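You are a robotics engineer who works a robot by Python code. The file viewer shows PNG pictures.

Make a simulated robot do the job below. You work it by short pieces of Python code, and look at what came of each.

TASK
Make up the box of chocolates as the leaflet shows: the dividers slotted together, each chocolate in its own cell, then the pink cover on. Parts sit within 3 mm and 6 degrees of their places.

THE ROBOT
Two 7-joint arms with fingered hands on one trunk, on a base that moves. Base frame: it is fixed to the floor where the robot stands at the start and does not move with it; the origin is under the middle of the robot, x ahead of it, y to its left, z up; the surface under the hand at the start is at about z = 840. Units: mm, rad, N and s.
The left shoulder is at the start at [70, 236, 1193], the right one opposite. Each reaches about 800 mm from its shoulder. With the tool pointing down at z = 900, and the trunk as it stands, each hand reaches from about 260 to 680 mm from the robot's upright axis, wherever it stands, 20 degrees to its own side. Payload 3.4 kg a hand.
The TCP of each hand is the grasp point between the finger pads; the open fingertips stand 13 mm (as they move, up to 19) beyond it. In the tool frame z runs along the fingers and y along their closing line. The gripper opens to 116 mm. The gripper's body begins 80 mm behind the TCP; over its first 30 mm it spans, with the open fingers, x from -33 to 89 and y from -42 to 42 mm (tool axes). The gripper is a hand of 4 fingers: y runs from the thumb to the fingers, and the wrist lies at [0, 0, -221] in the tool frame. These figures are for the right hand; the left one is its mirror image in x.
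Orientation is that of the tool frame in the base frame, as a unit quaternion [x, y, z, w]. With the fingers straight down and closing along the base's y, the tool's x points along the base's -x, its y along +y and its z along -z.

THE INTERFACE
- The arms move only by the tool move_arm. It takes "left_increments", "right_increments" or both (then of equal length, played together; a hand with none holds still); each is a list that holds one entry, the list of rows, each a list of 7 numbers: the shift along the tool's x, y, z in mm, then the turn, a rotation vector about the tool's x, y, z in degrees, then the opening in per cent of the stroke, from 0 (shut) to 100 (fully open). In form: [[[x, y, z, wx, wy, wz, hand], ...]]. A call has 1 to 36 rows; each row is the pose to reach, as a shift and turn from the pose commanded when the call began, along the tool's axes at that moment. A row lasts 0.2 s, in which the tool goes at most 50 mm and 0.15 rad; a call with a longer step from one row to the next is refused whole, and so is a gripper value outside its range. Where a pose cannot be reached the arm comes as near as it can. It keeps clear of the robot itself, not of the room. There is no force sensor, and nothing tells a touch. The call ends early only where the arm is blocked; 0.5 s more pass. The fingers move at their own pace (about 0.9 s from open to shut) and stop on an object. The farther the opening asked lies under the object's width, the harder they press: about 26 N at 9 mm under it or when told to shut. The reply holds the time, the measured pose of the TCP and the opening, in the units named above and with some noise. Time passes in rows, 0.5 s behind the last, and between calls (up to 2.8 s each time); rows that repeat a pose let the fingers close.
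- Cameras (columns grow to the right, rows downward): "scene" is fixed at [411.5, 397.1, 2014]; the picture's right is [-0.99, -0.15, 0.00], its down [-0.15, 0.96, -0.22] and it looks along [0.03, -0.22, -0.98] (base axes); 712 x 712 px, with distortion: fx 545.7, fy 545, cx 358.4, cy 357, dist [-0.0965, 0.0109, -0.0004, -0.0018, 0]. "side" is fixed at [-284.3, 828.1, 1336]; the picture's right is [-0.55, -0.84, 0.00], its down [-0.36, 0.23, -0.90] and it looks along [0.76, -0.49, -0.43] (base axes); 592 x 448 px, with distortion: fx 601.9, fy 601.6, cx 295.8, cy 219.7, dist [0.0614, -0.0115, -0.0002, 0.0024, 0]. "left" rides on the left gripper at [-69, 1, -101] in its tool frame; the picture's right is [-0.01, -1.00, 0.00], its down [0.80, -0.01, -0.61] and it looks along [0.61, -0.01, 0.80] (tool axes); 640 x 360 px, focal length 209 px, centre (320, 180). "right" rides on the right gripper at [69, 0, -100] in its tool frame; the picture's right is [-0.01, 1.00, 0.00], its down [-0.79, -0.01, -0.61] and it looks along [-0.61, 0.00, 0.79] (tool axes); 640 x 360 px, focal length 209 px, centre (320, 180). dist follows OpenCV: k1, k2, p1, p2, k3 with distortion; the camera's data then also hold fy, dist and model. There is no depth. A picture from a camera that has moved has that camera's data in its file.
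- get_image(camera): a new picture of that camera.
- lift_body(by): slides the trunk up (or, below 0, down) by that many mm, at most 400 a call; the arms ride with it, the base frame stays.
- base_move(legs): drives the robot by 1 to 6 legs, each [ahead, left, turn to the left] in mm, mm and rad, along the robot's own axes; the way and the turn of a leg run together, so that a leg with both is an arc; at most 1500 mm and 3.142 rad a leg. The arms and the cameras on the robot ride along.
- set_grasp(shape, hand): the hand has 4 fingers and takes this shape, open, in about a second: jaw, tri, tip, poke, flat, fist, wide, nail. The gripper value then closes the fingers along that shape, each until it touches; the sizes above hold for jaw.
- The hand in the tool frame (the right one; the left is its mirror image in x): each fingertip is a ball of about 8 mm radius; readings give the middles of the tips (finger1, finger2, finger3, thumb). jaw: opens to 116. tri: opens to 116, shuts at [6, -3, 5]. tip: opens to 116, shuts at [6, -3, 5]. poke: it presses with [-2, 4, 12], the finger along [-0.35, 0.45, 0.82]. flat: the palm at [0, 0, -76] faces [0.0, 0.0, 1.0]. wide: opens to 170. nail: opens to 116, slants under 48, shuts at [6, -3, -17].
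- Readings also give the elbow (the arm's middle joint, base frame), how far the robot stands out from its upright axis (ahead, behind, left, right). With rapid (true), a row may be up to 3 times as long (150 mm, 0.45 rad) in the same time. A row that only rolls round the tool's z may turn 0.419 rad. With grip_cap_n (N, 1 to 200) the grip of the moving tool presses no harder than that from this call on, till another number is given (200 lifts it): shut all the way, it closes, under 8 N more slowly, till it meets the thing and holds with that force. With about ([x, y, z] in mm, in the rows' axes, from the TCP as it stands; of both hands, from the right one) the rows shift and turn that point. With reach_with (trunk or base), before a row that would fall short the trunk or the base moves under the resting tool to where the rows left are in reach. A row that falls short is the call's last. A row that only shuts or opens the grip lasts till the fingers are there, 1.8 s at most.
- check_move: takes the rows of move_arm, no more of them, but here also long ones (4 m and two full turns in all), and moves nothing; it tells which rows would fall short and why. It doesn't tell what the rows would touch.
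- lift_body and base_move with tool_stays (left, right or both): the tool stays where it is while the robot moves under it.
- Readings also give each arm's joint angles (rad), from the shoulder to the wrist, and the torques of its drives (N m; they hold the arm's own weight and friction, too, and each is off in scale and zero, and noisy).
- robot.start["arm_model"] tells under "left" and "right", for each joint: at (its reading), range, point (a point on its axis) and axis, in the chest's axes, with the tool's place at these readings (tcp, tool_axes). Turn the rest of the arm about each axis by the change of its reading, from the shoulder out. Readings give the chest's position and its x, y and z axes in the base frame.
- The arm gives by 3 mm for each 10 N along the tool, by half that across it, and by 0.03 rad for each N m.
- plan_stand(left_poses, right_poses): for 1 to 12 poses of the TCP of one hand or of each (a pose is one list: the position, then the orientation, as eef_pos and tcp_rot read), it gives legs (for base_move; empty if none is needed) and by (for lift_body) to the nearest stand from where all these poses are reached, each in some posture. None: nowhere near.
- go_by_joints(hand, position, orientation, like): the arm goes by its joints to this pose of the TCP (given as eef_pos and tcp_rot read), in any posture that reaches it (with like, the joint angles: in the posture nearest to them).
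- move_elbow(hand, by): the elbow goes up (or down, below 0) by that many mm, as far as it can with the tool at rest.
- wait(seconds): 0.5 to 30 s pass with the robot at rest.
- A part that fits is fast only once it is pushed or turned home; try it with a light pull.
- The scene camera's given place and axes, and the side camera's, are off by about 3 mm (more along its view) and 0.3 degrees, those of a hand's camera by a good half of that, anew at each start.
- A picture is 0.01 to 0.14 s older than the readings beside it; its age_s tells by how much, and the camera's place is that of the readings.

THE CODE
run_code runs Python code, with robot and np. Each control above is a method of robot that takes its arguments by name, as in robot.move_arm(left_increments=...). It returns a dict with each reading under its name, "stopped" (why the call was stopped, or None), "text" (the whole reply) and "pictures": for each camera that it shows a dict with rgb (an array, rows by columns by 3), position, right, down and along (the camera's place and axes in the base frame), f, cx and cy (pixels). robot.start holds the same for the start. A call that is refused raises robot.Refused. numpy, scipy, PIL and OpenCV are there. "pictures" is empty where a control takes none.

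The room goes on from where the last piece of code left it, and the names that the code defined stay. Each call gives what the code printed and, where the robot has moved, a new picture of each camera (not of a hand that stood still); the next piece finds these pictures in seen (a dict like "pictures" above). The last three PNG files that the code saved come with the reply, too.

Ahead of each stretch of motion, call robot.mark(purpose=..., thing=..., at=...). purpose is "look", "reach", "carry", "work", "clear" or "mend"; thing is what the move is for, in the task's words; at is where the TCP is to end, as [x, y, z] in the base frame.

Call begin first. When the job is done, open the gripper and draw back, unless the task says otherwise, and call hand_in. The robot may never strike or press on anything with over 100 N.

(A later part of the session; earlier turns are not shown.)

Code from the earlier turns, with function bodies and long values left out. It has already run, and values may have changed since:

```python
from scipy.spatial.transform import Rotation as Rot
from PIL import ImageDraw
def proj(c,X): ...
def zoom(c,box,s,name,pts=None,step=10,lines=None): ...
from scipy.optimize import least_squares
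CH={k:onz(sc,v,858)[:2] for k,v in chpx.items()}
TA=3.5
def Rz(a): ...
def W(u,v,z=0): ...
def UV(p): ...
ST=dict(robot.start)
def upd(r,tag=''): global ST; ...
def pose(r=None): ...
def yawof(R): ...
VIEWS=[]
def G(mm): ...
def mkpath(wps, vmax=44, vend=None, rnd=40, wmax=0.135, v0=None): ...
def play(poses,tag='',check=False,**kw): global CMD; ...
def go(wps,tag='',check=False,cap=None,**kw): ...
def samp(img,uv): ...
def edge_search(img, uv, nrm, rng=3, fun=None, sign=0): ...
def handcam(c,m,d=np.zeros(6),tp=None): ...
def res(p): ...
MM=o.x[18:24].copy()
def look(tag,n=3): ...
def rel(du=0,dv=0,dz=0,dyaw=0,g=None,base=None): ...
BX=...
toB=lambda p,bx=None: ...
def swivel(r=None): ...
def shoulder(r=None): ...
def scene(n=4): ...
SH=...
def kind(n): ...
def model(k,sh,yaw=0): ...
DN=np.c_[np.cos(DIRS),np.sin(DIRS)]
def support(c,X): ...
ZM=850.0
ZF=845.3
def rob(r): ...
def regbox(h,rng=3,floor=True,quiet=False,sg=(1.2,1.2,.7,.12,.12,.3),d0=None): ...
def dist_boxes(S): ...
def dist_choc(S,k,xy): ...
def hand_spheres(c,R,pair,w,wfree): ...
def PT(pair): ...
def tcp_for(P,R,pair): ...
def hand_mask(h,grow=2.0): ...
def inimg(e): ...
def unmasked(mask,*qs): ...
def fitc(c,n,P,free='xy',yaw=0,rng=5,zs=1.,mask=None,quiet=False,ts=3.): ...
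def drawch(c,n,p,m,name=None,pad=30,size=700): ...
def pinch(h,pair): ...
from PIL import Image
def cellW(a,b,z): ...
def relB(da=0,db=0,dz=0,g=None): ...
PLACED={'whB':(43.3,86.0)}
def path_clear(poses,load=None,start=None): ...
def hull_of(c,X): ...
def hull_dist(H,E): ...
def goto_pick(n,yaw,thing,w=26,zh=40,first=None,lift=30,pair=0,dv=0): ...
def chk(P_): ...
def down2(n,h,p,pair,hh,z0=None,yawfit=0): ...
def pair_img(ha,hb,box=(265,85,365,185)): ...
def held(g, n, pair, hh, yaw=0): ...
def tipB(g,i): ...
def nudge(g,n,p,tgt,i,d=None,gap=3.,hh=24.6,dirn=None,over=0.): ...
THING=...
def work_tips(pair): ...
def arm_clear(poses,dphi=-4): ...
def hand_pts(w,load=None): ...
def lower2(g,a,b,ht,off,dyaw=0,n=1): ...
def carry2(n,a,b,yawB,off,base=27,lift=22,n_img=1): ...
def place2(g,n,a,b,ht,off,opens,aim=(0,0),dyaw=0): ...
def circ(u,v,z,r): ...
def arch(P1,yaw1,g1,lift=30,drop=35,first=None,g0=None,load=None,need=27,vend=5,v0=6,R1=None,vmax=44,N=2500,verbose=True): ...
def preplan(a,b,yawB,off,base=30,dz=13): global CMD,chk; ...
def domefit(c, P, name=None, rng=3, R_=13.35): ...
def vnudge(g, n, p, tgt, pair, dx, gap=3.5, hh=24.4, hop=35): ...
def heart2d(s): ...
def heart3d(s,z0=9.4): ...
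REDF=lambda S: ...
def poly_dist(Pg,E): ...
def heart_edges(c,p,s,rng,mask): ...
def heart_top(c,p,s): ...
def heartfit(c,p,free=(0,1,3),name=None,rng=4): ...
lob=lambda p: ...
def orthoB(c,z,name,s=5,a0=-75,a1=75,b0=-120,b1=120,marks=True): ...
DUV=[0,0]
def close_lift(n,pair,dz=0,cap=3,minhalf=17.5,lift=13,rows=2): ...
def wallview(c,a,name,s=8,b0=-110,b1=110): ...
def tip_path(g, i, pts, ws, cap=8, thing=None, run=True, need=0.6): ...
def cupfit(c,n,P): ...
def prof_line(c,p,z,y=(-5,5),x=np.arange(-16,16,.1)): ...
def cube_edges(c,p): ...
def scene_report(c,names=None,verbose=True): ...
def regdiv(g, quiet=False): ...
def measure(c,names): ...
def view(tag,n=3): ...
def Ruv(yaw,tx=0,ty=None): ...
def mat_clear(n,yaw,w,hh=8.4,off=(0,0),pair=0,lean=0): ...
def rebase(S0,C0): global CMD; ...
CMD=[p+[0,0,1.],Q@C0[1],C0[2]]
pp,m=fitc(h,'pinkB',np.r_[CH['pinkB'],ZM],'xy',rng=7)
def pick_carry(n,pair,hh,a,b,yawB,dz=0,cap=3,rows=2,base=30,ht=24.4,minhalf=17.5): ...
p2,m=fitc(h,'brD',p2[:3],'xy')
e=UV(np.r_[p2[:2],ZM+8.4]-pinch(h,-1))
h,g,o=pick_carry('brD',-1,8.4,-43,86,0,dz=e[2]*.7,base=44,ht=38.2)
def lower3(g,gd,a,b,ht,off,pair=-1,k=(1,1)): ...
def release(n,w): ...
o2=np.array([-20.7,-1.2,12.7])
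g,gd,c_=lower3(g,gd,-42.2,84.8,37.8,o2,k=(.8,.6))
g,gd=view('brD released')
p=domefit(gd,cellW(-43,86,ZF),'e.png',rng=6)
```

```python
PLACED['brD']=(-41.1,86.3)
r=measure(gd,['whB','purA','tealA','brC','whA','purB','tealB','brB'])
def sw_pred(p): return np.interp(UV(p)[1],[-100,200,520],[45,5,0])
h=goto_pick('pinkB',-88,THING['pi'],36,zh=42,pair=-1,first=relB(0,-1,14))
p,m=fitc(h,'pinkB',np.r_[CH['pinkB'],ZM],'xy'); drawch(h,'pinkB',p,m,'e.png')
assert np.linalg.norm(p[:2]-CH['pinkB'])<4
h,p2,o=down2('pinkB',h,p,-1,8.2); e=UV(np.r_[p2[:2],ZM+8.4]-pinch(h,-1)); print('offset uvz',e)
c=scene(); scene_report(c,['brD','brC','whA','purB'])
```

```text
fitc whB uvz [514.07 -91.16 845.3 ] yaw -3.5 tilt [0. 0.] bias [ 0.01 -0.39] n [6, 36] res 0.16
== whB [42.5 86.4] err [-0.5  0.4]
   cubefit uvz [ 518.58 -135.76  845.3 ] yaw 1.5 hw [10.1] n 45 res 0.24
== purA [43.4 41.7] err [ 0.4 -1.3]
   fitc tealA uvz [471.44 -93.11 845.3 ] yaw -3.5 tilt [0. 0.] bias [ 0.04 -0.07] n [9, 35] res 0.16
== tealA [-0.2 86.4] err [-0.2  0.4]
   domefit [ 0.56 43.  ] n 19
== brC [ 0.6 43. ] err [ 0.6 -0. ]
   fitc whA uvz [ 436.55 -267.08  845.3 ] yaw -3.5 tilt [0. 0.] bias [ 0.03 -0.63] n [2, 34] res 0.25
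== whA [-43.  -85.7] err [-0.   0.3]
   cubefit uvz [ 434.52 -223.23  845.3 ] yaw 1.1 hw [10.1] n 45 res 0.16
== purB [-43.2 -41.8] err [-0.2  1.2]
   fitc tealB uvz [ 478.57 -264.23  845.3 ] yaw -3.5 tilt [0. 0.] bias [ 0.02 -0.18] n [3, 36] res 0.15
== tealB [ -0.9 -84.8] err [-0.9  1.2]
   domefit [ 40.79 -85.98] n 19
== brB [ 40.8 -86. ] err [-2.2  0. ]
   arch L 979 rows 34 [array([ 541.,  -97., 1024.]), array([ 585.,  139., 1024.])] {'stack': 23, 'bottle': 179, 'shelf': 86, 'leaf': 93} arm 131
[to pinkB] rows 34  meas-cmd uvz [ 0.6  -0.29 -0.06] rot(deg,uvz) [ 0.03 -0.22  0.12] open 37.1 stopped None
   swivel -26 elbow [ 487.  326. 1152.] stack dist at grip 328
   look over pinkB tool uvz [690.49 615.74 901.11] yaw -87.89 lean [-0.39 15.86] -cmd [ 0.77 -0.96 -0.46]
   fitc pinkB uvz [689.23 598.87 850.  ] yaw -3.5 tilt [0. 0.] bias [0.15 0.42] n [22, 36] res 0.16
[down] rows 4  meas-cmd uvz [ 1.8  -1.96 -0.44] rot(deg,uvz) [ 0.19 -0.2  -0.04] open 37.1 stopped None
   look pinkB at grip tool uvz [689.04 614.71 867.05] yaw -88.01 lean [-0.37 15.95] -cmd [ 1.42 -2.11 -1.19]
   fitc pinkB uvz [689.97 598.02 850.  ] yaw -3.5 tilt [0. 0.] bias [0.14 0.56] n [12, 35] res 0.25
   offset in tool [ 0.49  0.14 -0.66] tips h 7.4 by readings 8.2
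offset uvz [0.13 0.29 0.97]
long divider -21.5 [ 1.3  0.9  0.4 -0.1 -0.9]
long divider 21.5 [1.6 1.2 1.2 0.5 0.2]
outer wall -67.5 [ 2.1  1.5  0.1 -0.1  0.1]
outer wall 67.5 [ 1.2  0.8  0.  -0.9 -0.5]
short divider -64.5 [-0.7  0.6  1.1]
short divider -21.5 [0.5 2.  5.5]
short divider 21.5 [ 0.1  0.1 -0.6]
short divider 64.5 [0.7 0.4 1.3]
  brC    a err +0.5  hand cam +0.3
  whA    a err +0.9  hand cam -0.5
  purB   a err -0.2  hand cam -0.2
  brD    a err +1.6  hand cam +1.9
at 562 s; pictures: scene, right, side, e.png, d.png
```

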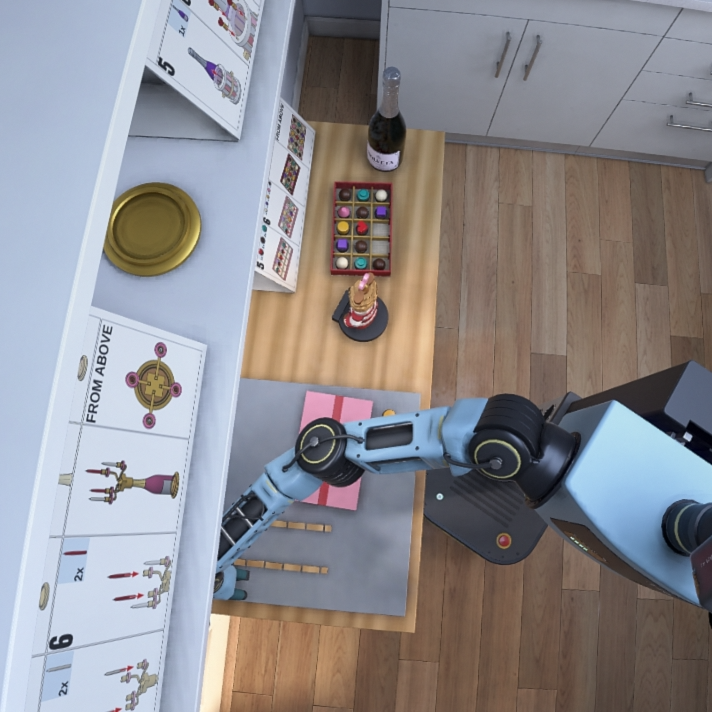

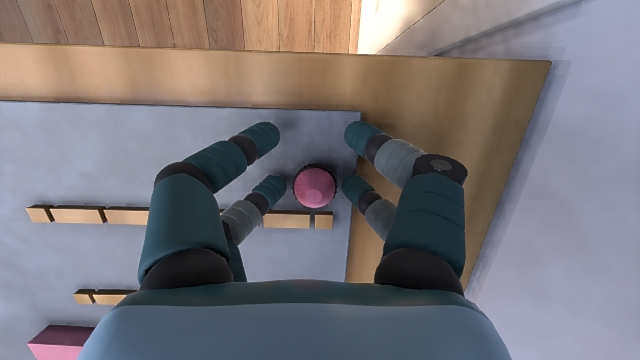

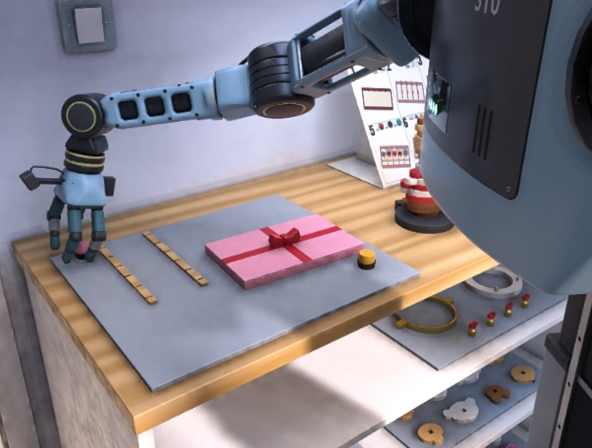

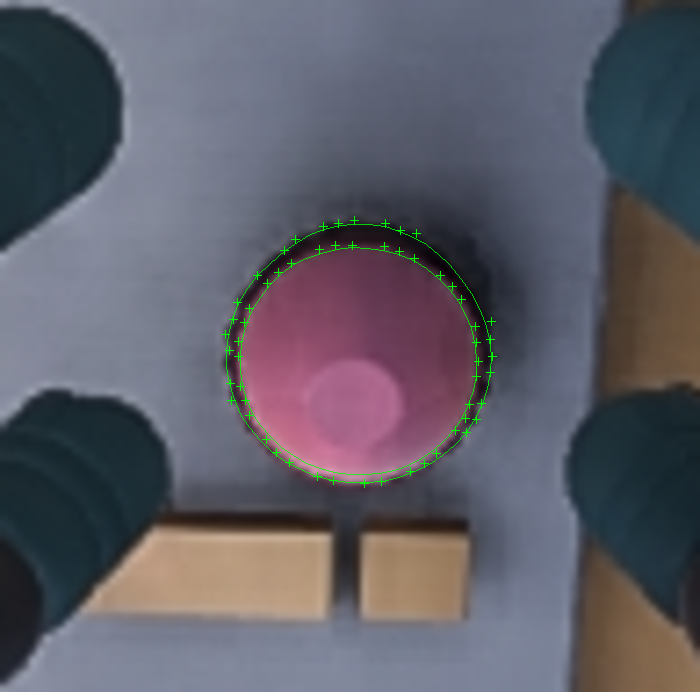

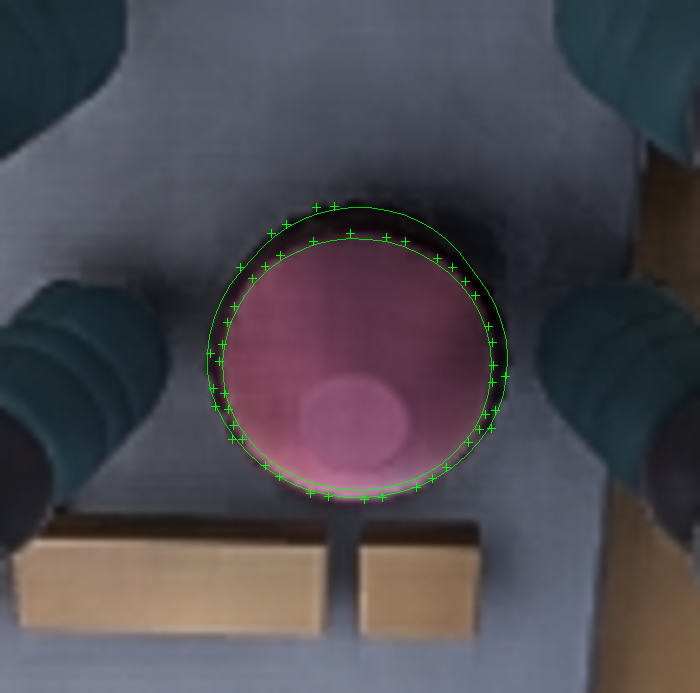

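```python
PLACED.update(whB=(42.5,86.4),purA=(43.4,42.),tealA=(0,86.6),brC=(.6,43),whA=(-43.2,-85.7),purB=(-43.4,-41.9),brB=(41,-86.5))
DUV[:]=[.1,.1]
h,g,o=pick_carry('pinkB',-1,8.4,-43,43,0,dz=.6,base=38,ht=24.4)
gd=regdiv(g); o2=held(gd,'pinkB',-1,8.4); print(o,o2)
RB=Rz(-TA-BX[2])@g['tool'][1]
for w in (30,33,35): 
    S=hand_spheres(np.r_[-43,43,24.6],RB,-1,w,w); print(w,dist_boxes(S),{k:round(dist_choc(S,kind(k),np.array(PLACED[k])),1) for k in ('brD','brC','tealA','heart')})
```

```text
arch L 947 rows 34 [array([ 607.,  135., 1009.]), array([ 555.,  -65., 1009.])] {'stack': 32, 'bottle': 156, 'shelf': 101, 'leaf': 73} arm 158
[close] rows 2  meas-cmd uvz [ 0.79 -0.6  -0.34] rot(deg,uvz) [ 0.03 -0.35 -0.07] open 7.0 stopped None
   567.0 [[18.4, 6.3, 5.3], [-19.3, 21.1, 5.0], [-18.5, -21.7, 4.5], [18.8, -5.4, 4.5]]
   look pinkB closed tool uvz [688.43 616.46 867.81] yaw -87.99 lean [-0.31 15.86] -cmd [ 0.71 -0.46 -1.03]
[lift] rows 3  meas-cmd uvz [-0.59 -0.31  0.26] rot(deg,uvz) [ 0.03 -0.35 -0.07] open 7.0 stopped None
   568.7 [[18.4, 6.3, 5.3], [-19.3, 21.1, 5.0], [-18.5, -21.7, 4.5], [18.8, -5.4, 4.5]]
   look pinkB lifted tool uvz [687.93 615.94 881.05] yaw -87.98 lean [-0.24 15.81] -cmd [ 0.21 -0.97 -0.79]
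   shift [-0.12  0.07] 0.984
   held [-22.24  -0.86  12.3 ] n [11, 25] in box [247.62 766.84 863.08]
[to box] rows 34  meas-cmd uvz [ 3.68 -1.39 -1.46] rot(deg,uvz) [ 0.07 -0.23  0.11] open 6.6 stopped None
   577.9 [[18.4, 6.3, 5.3], [-18.9, 19.8, 5.2], [-18.7, -20.7, 4.3], [18.8, -5.4, 4.5]] swivel 49 elbow [ 296.7    33.55 1285.9 ]
   look pinkB over cell tool uvz [ 417.31 -139.69  899.92] yaw 2.71 lean [-15.6   -0.73] -cmd [ 3.63 -1.44 -1.84]
   reg d [ 0.61  2.15 -0.28  0.06 -0.04 -0.18] n 58 45 sd [0.34 0.39 0.39] | tool in box [-55.7   44.51 899.64] yaw -0.08 lean [-15.57  -0.62]
   regdiv d [ 0.39  1.22 -1.97  0.03 -0.   -0.29] n 10 12 res 0.07 | tool in box [-55.96  43.6  897.95]
   held [-22.62  -0.58  12.21] n [14, 25] in box [-37.53  42.96 880.04]
[-22.24  -0.86  12.3 ] [-22.62  -0.58  12.21]
30 1.672239052358643 {'brD': np.float64(2.3), 'brC': np.float64(29.4), 'tealA': np.float64(24.9), 'heart': np.float64(22.1)}
33 1.7872559680390854 {'brD': np.float64(1.1), 'brC': np.float64(30.1), 'tealA': np.float64(24.5), 'heart': np.float64(21.8)}
35 1.9903841397866824 {'brD': np.float64(0.3), 'brC': np.float64(30.6), 'tealA': np.float64(24.3), 'heart': np.float64(21.6)}
at 579 s; pictures: scene, right, side, d.png
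```

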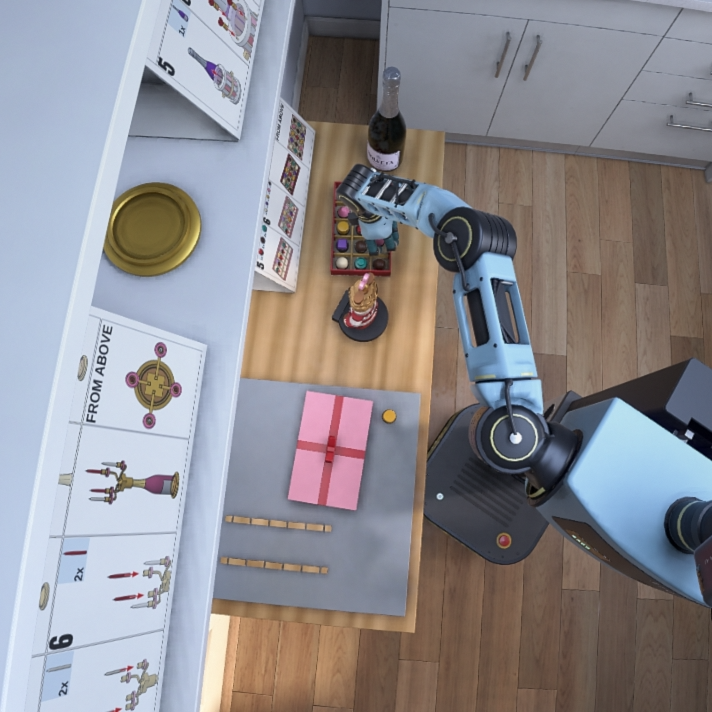

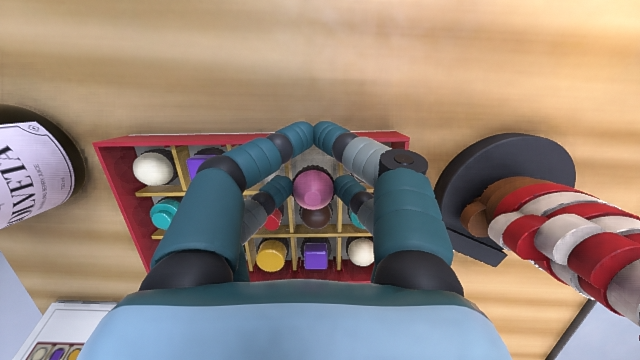

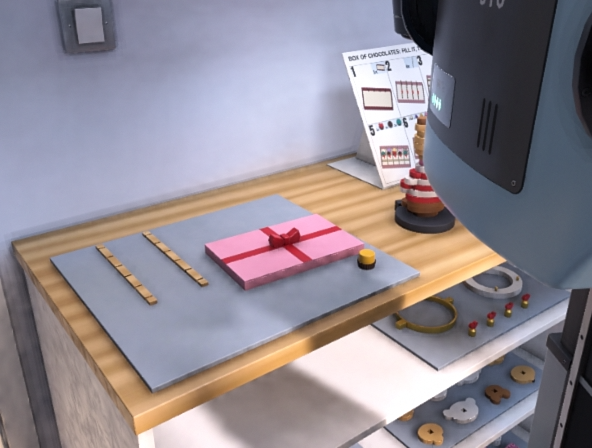

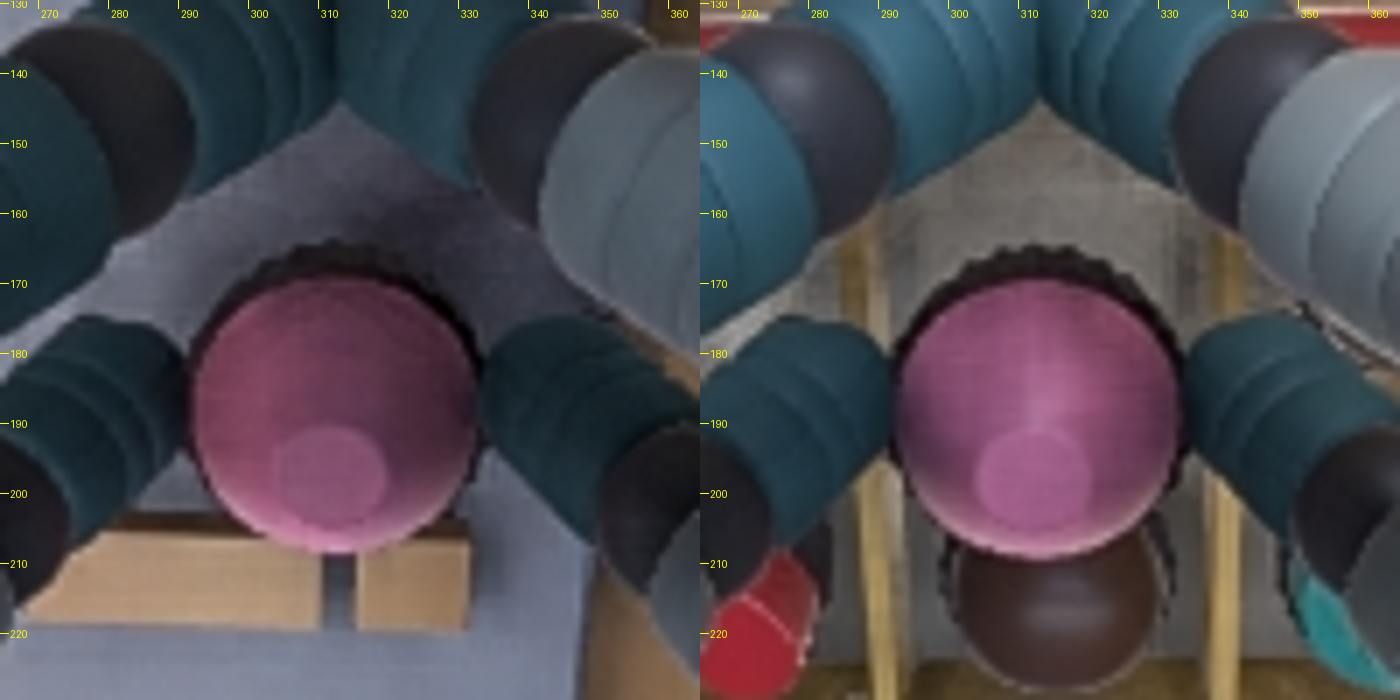

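```python
o2=np.array([-22.4,-.6,12.3])
g,gd,c_=lower3(g,gd,-43.2,42.6,26.6,o2,k=(.9,1))
hz=pinch(gd,-1)[2]-.3-ZF
assert abs(c_[0]+43.2)<1.3 and abs(c_[1]-42.7)<1.3 and hz>23.3
release('pinkB',(33.5,))
PLACED['pinkB']=(-43,43); g,gd=view('pinkB released'); p,m=fitc(gd,'pinkB',cellW(-43,43,ZF),'xy',rng=7); print(toB(p[:3])); drawch(gd,'pinkB',p,m,'e.png'); orthoB(gd,ZF+15,'a.png',s=5)
```

```text
[down] rows 3  meas-cmd uvz [ 4.48 -1.88 -1.42] rot(deg,uvz) [ 0.18 -0.34  0.1 ] open 6.6 stopped None
   look low tool uvz [ 413.09 -140.54  881.81] yaw 2.73 lean [-15.5  -0.7] -cmd [ 4.28 -1.73 -2.01]
   regdiv d [-1.02  1.22 -1.19  0.03  0.01 -0.24] n 12 9 res 0.10 | tool in box [-61.62  43.   880.62]
   centre [-43.39  42.37] base 17.4 tips h 26.0 / 25.5
[open] rows 1  meas-cmd uvz [ 4.46 -2.18 -1.72] rot(deg,uvz) [ 0.18 -0.34  0.1 ] open 33.8 stopped None
   584.1 [[19.8, 23.8, 5.2], [-18.7, 24.8, 5.6], [-19.1, -24.6, 5.5], [19.0, -24.9, 4.1]]
   look pinkB released tool uvz [ 413.05 -140.74  881.68] yaw 2.73 lean [-15.5   -0.71] -cmd [ 4.24 -1.93 -2.13]
   regdiv d [-0.58  1.25 -1.49  0.03  0.02 -0.27] n 11 8 res 0.16 | tool in box [-61.23  42.81 880.2 ]
   fitc pinkB uvz [ 430.39 -138.5   845.3 ] yaw -3.5 tilt [0. 0.] bias [0.09 0.41] n [17, 36] res 0.21
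[-43.28  42.99 845.3 ]
at 584 s; pictures: scene, right, side, e.png, a.png
```

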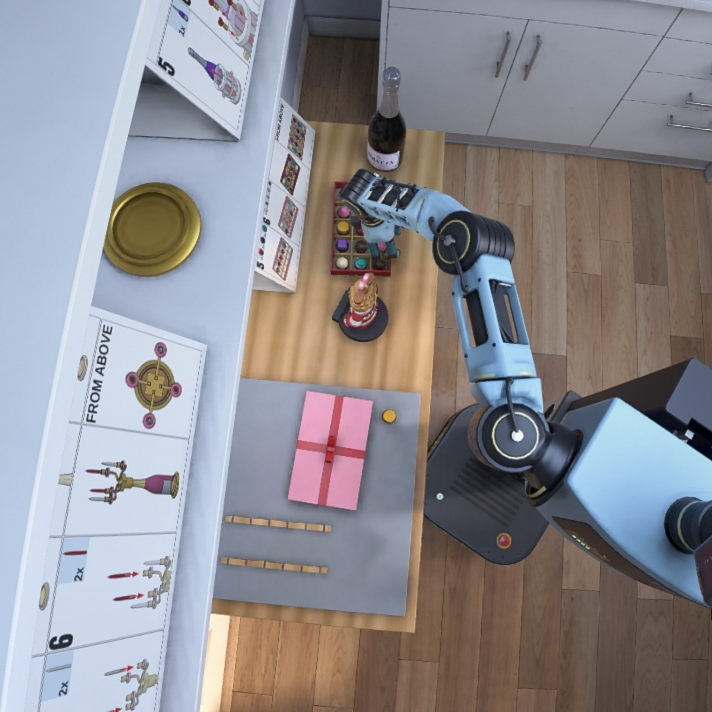

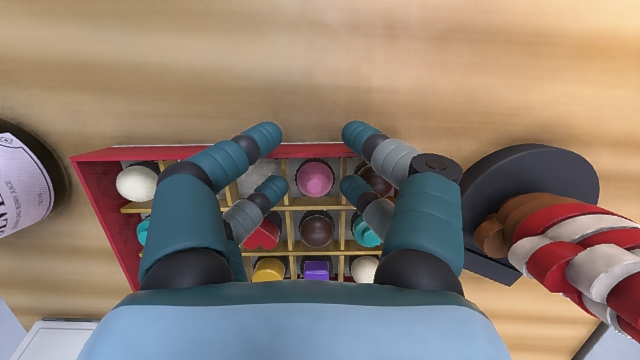

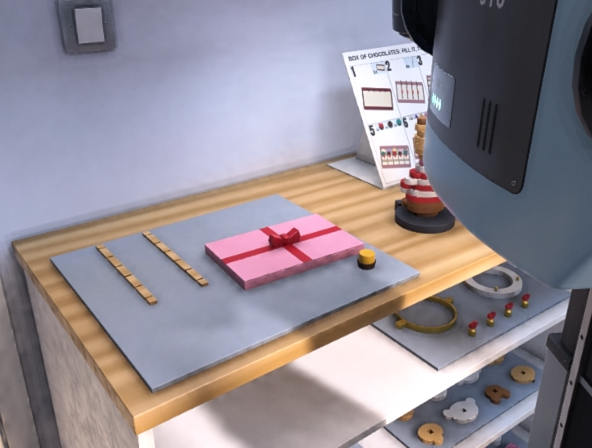

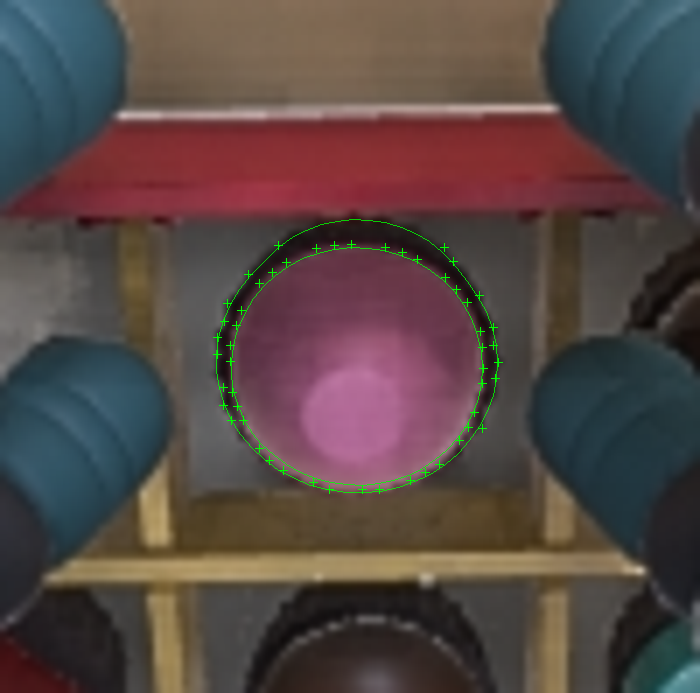

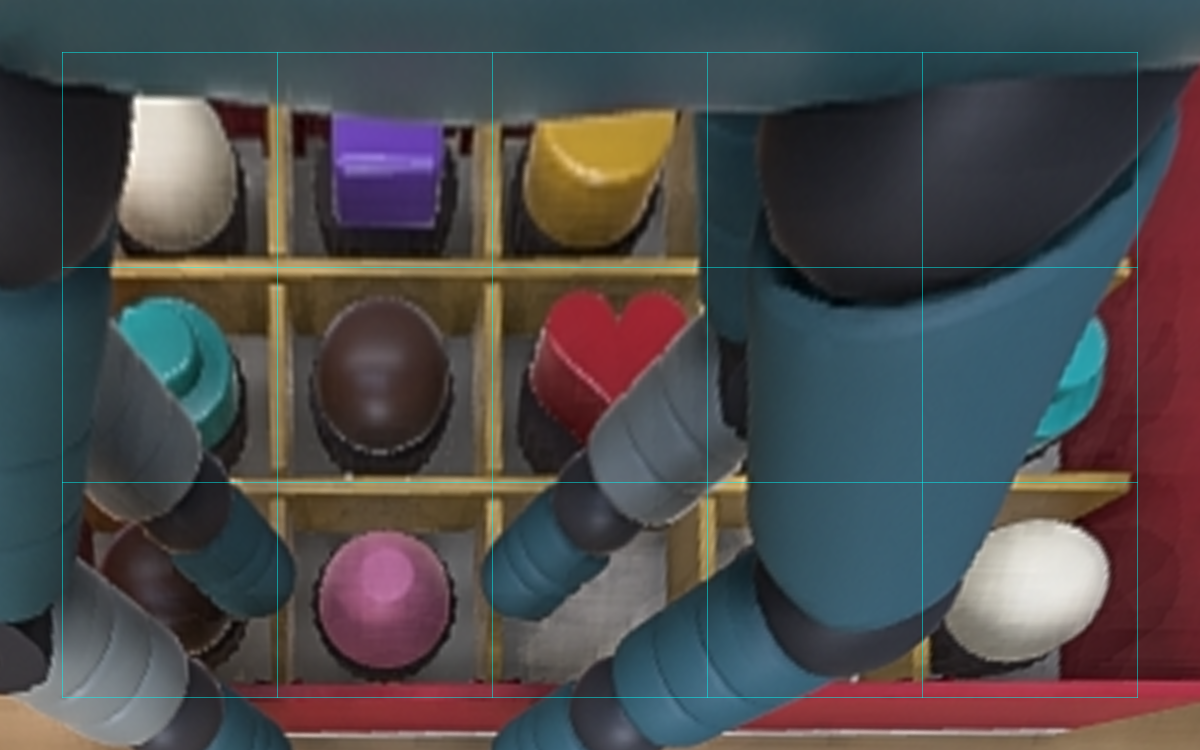

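```python
PLACED['pinkB']=(-43.3,43.)
def over_dome(gd,n,tgt,first=14):
    c=np.array(PLACED[n]); u=np.sign(tgt[0]-c[0]); pin=toB(pinch(gd,-1))-[0,0,ZF+.3]; d=np.array([c[0]-8*u,c[1],34.5])-pin; w=CMD[2]; up=max(first,d[2]+4)
    robot.mark(purpose='work',thing=THING[n[:2]],at=[float(x) for x in relB(d[0]+tgt[0]-c[0],d[1],d[2]-5.5)[0]])
    L=np.linalg.norm(d[:2]); wps=[relB(0,0,up,w),relB(d[0],d[1],up,0),relB(*d,0)]
    P_=mkpath(wps,rnd=10,v0=5,vend=4,vmax=30); RB=Rz(-TA-BX[2])@CMD[1]; cl=99
    for q in P_:
        S=hand_spheres(pin+Rz(-TA-BX[2])@(q[0]-CMD[0]),RB,-1,q[2]*1.16,q[2]*1.16); cl=min([cl,dist_boxes(S)]+[dist_choc(S,kind(k),np.array(v)) for k,v in PLACED.items()])
    print('   clearance %.1f'%cl,path_clear(P_,None)); assert cl>1.5
    play(P_,'over '+n,grip_cap_n=8)
    g,gd=view('over '+n,2); pin=toB(pinch(gd,-1))-[0,0,ZF+.3]; print('   pinch',pin); return g,gd,pin
g,gd,pin=over_dome(gd,'brD',(-43.2,86))
r=measure(gd,['brD'])
```

```text
clearance 3.6 {'stack': 35, 'bottle': 153, 'shelf': 238, 'leaf': 167}
[over brD] rows 7  meas-cmd uvz [ 2.56 -2.43 -1.6 ] rot(deg,uvz) [ 0.18 -0.34  0.1 ] open 0.0 stopped None
   look over brD tool uvz [421.09 -97.8  891.02] yaw 2.69 lean [-15.44  -0.63] -cmd [ 3.22 -2.78 -2.18]
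   regdiv d [-0.13  0.55 -1.53  0.01  0.01 -0.22] n 12 11 res 0.07 | tool in box [-50.81  84.62 889.49]
   pinch [-33.73  84.79  34.43]
   domefit [-42.07  86.28] n 10
== brD [-42.1  86.3] err [0.9 0.3]
at 586 s; pictures: scene, right, side
```

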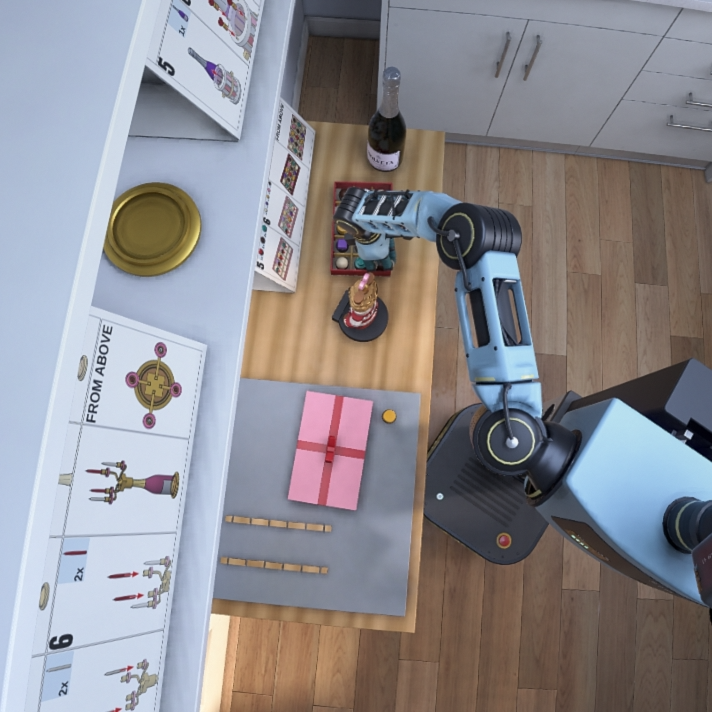

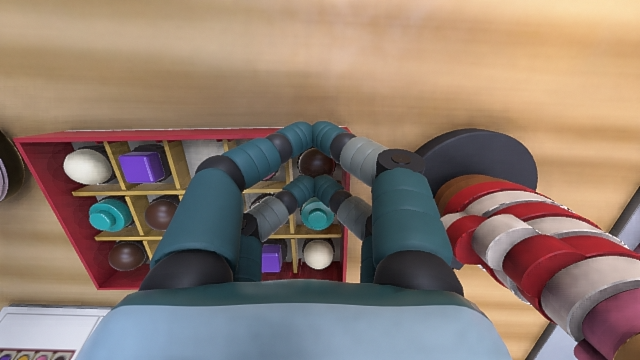

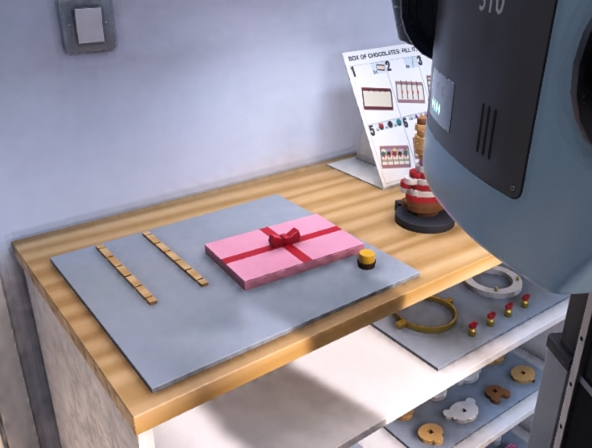

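```python
play([relB(.4,1.2,-3.2),relB(.4,1.2,-5.2),relB(-.6,1.2,-5.2),relB(-1.6,1.2,-5.2),relB(-1.6,1.2,-5.2),relB(-1.2,1.2,1),relB(-3,0,12,G(16)),relB(-5,-6,30,G(32))],'drag')
g,gd=view('brD dragged'); p=domefit(gd,cellW(-43,86,ZF),'e.png',rng=4); r=measure(gd,['pinkB','tealA','whB'])
```

```text
[drag] rows 8  meas-cmd uvz [ 2.67 -1.23 -1.8 ] rot(deg,uvz) [ 0.18 -0.34  0.1 ] open 31.1 stopped None
   look brD dragged tool uvz [ 416.2  -102.99  922.07] yaw 2.73 lean [-15.45  -0.63] -cmd [ 3.05 -1.74 -1.13]
   regdiv d [-0.47  1.08 -1.09 -0.    0.02 -0.28] n 12 13 res 0.11 | tool in box [-56.24  80.21 920.98]
   domefit [-41.03  86.64] n 34
   fitc pinkB uvz [ 430.37 -138.84  845.3 ] yaw -3.5 tilt [0. 0.] bias [0.13 0.27] n [11, 19] res 0.18
== pinkB [-43.3  42.6] err [-0.3 -0.4]
   fitc tealA uvz [472.07 -93.06 845.3 ] yaw -3.5 tilt [0. 0.] bias [ 0.13 -0.34] n [6, 36] res 0.25
== tealA [ 0.4 86.5] err [0.4 0.5]
   fitc whB uvz [514.15 -91.02 845.3 ] yaw -3.5 tilt [0. 0.] bias [ 0.12 -0.34] n [4, 36] res 0.10
== whB [42.6 86.6] err [-0.4  0.6]
at 588 s; pictures: scene, right, side, e.png
```

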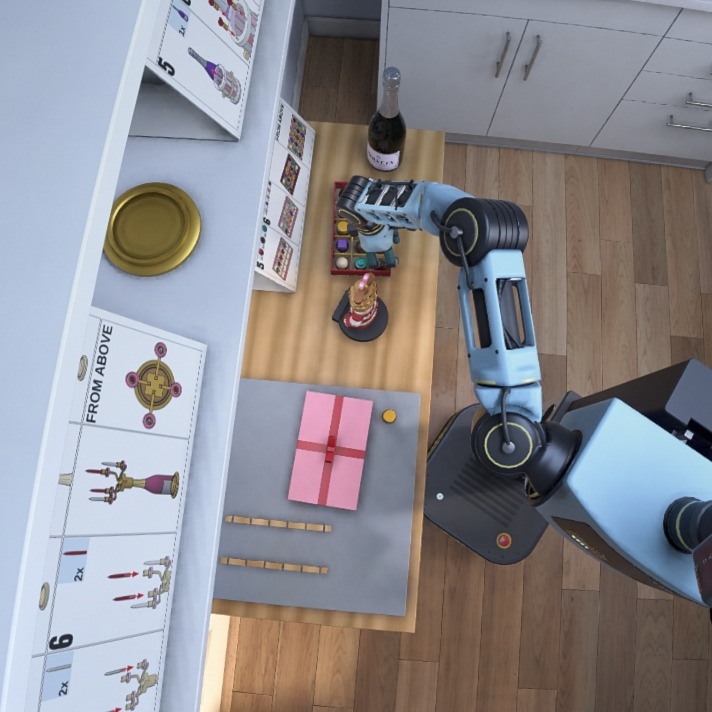

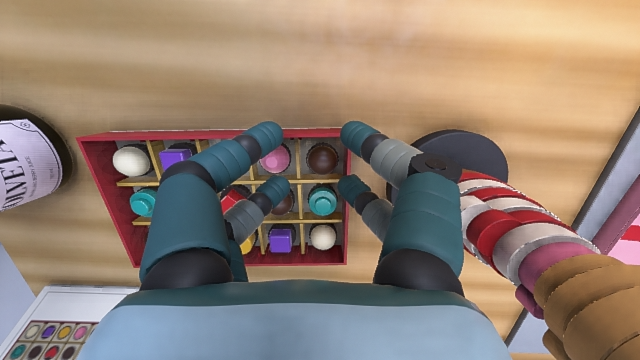

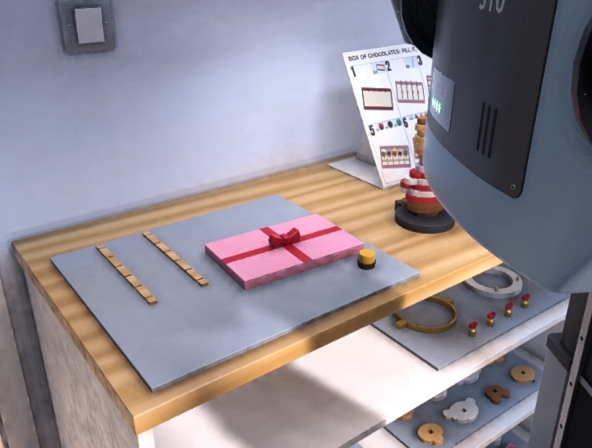

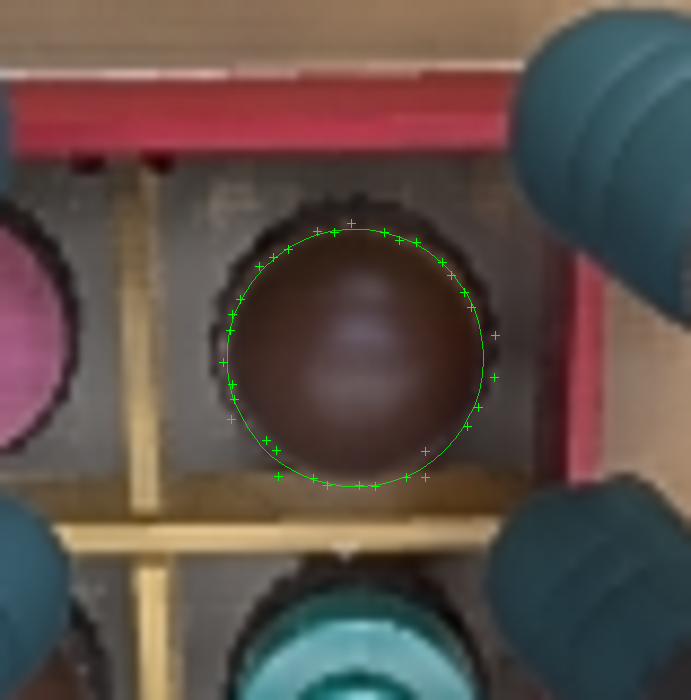

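```python
def rimfit(c,P,name=None):
    # outer edge of the dark cup against the light floor, near half only
    p=np.array(P[:3],float); img=c['rgb'].astype(float); mask=hand_mask(c); cup=model('dome',SH)[0]
    for it in range(4):
        uv,_,i=support(c,cup+p); e,w=edge_search(img,uv,DN,3 if it<2 else 2,fun=lambda S:S.mean(-1),sign=1); o=samp(img,e+2*DN); inn=samp(img,e-1.2*DN)
        up=proj(c,p+[0,0,20])-proj(c,p); up/=np.linalg.norm(up)
        ok=(w>7)&inimg(e)&unmasked(mask,e,e+2*DN)&(DN@up<.35)&(inn.mean(1)<60)&(o[:,2]>.7*o[:,0])
        r=least_squares(lambda q:np.r_[rob((hull_dist(hull_of(c,cup+p+np.r_[q[:2],0]),e[ok])+q[2])/.4),q[2]/.3,q[:2]/10],[0,0,0]); p[:2]+=r.x[:2]
    if name:
        H=hull_of(c,cup+p); lo=(H.min(0)-20).astype(int); hi=(H.max(0)+20).astype(int); zoom(c,(*lo,*hi),700/max(hi-lo),name,step=0,lines=[np.vstack([H,H[:1]])],pts=e[ok])
    print('   rimfit',toB(p)[:2],'n',ok.sum(),'bias %.2f'%r.x[2]); return p
rimfit(gd,cellW(-41.3,86.4,ZF),'e.png')
v=regdiv(regbox(handcam([v for v in VIEWS if v['tag']=='brD released'][-1],MM),quiet=True)); rimfit(v,cellW(-41.3,86.4,ZF),'d.png')
```

```text
rimfit [-41.69  86.66] n 19 bias -0.03
   regdiv d [-0.03  0.42 -1.61  0.02  0.03 -0.41] n 16 10 res 0.13 | tool in box [-57.89  86.87 891.93]
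   rimfit [-41.51  86.28] n 21 bias -0.00
at 588 s; pictures: e.png, d.png
```

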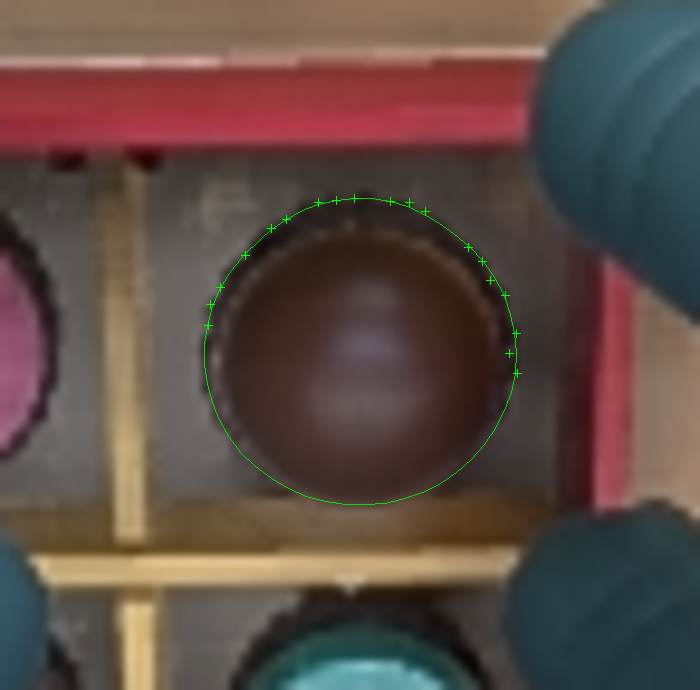

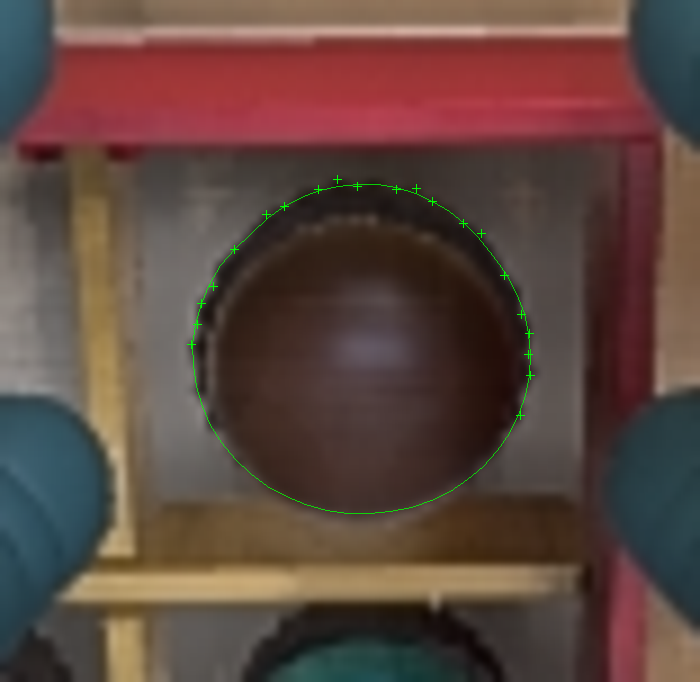

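```python
PLACED['brD']=(-41.6,86.5)
import io,contextlib
i0=[i for i,v in enumerate(VIEWS) if v['tag']=='brB released'][0]; k=0; ims=[]
for i,v in enumerate(VIEWS[i0:],i0):
    P=cellW(41,-86.5,ZF+12)
    try:
        h_=handcam(v,MM)
        if abs(toB(h_['tool'][0])[1])>130: continue
        uv=proj(h_,P[None]+np.array([[0,0,0],[12,0,0],[-12,0,0],[0,12,0],[0,-12,0]]))
        if not (inimg(uv).all() and unmasked(hand_mask(h_),uv,uv).all()): continue
        with contextlib.redirect_stdout(io.StringIO()):
            c_=regdiv(regbox(h_,quiet=True,sg=(2,2,.7,.12,.12,1.)),quiet=True); p=domefit(c_,P-[0,0,12])
        print(i,v['tag'],toB(p[:3])[:2].round(1),'cam',toB(c_['position']).round())
        if len(ims)<6 and (v['tag'].endswith('released') or 'nudge' in v['tag']): ims.append(orthoB(c_,ZF+12,None,s=7,a0=12,a1=72,b0=-116,b1=-56)); d=ImageDraw.Draw(ims[-1]); d.ellipse([(30-15)*7,(29-15)*7,(30+15)*7,(29+15)*7],outline=(0,255,0)); d.text((3,3),v['tag'])
    except Exception as e: print(i,'fail',e)
im=Image.new('RGB',(1260,840)); [im.paste(x,(420*(i%3),420*(i//3))) for i,x in enumerate(ims)]; Image.fromarray((255*(np.array(im)/255.)**.7).astype(np.uint8)).save('a.png')
```

```text
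118 brB released [ 38.9 -86. ] cam [-47. -82. 992.]
148 brA over cell [ 42.  -86.7] cam [-59.  23. 991.]
149 low [ 41.9 -86.7] cam [-61.  24. 979.]
150 brA released [ 41.8 -86.9] cam [-60.  24. 979.]
151 after nudge [ 41.4 -86.4] cam [-67.  20. 979.]
171 whA over cell [ 40.9 -86.9] cam [-133.  -81. 1002.]
172 low [ 40.8 -86.8] cam [-133.  -79.  992.]
173 whA released [ 41. -87.] cam [-134.  -80.  993.]
174 whA released [ 41.  -86.9] cam [-142.  -54.  979.]
180 low [ 41.4 -86.9] cam [-135.  -40.  979.]
181 purB released [ 41.1 -87.1] cam [-135.  -40.  979.]
182 purB slid [ 41.  -86.7] cam [-133.  -37.  978.]
183 over whA [ 41.1 -86.6] cam [-144.  -81.  988.]
184 whA dragged [ 40.9 -86.8] cam [-142.  -82.  984.]
200 over brD [ 41.4 -86. ] cam [ -91.   89. 1010.]
at 588 s; pictures: a.png
```

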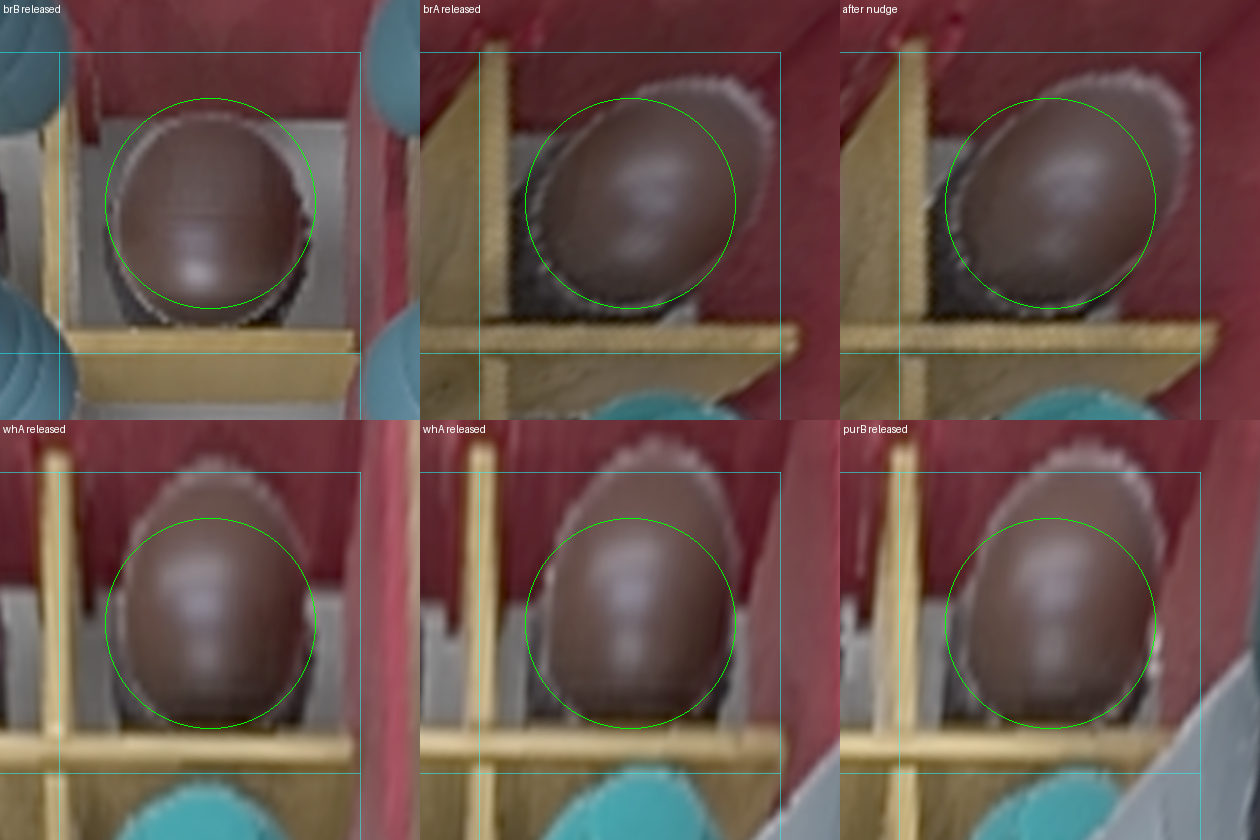

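```python
PLACED['brB']=(41.1,-86.8)
robot.mark(purpose='reach',thing=THING['ye'],at=[float(x) for x in tcp_for(np.r_[CH['yelA'],ZM+21],Ruv(10,0,10),-1)])
C0=list(CMD); p0,R0=pose()
r=robot.base_move(legs=[[-28,-28,-0.524]],tool_stays='right'); upd(r,'base'); print(r['stopped'],r['robot x, y, heading'])
p,R=pose(); print(UV(p),UV(p-p0),np.degrees(Rot.from_matrix(R@R0.T).as_rotvec()),yawof(R),UV(shoulder()),UV(ST['right_elbow']),swivel())
```

```text
None [-17.8, 321.4, 0.585]
[ 417.7  -101.29  922.  ] [1.88 1.19 0.6 ] [-0.41 -0.02  0.4 ] 3.062044519950091 [ 180.9   150.89 1273.21] [ 249.99 -102.75 1339.4 ] 41.97002006140804
at 593 s; pictures: scene, left, side
```

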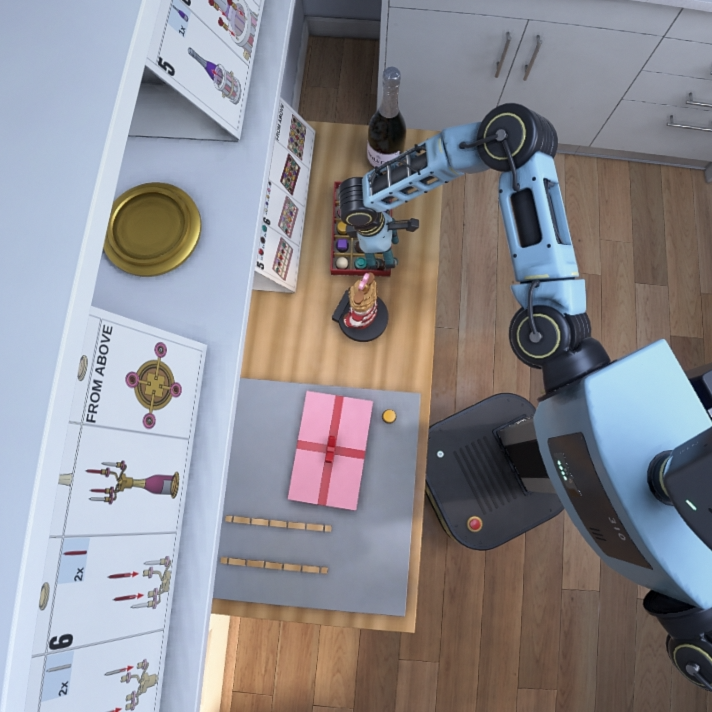

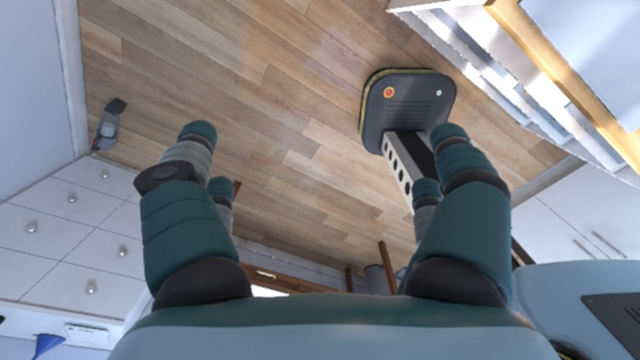

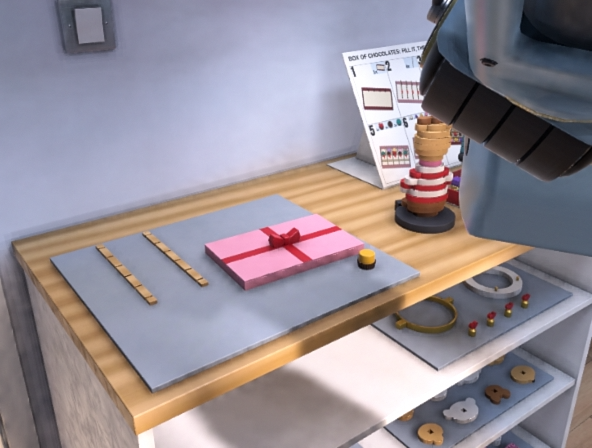

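```python
h=look('after turn',2); CMD=[h['tp'][0]+W(-1,1.5,1.5),h['tp'][1],C0[2]]
LEAN=14.
def sw_pred(p): return np.interp(UV(p)[1],[-100,200,520],[30,-4,-11])
h=goto_pick('yelA',15,THING['ye'],32,zh=42,pair=-1,first=relB(6,-8,14))
p,m=fitc(h,'yelA',np.r_[CH['yelA'],ZM],'xy',rng=7); drawch(h,'yelA',p,m,'e.png')
assert np.linalg.norm(p[:2]-CH['yelA'])<5
h,p2,o=down2('yelA',h,p,-1,20.3); e=UV(np.r_[p2[:2],ZM+20.3]-pinch(h,-1)); print('offset uvz',e)
```

```text
look after turn tool uvz [ 418.11 -101.31  921.58] yaw 3.00 lean [-15.5   -1.06] -cmd [ 4.96 -0.07 -1.62]
   arch L 686 rows 23 [array([ 548.,  -90., 1029.]), array([ 571.,   94., 1029.])] {'stack': 32, 'bottle': 175, 'shelf': 80, 'leaf': 98} arm 131
[to yelA] rows 23  meas-cmd uvz [ 1.11 -2.11 -0.46] rot(deg,uvz) [ 0.28 -0.01 -0.22] open 31.9 stopped None
   swivel -1 elbow [ 369.  -36. 1207.] stack dist at grip 120
   look over yelA tool uvz [366.36 238.86 900.02] yaw 14.87 lean [-13.39  -3.42] -cmd [ 0.52 -1.98 -0.95]
   fitc yelA uvz [382.42 245.41 850.  ] yaw -3.5 tilt [0. 0.] bias [-0.23  0.31] n [21, 36] res 0.13
[down] rows 3  meas-cmd uvz [ 0.52 -1.62  0.  ] rot(deg,uvz) [ 0.16 -0.02 -0.2 ] open 31.9 stopped None
   look yelA at grip tool uvz [365.72 241.46 880.33] yaw 14.84 lean [-13.37  -3.46] -cmd [ 0.54 -1.28  0.14]
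   fitc yelA uvz [382.71 245.56 850.  ] yaw -3.5 tilt [0. 0.] bias [-0.16  0.24] n [20, 35] res 0.12
   offset in tool [-0.38 -0.6   1.02] tips h 21.4 by readings 21.3
offset uvz [ 0.27 -0.55 -1.09]
at 600 s; pictures: scene, right, side, e.png, d.png
```

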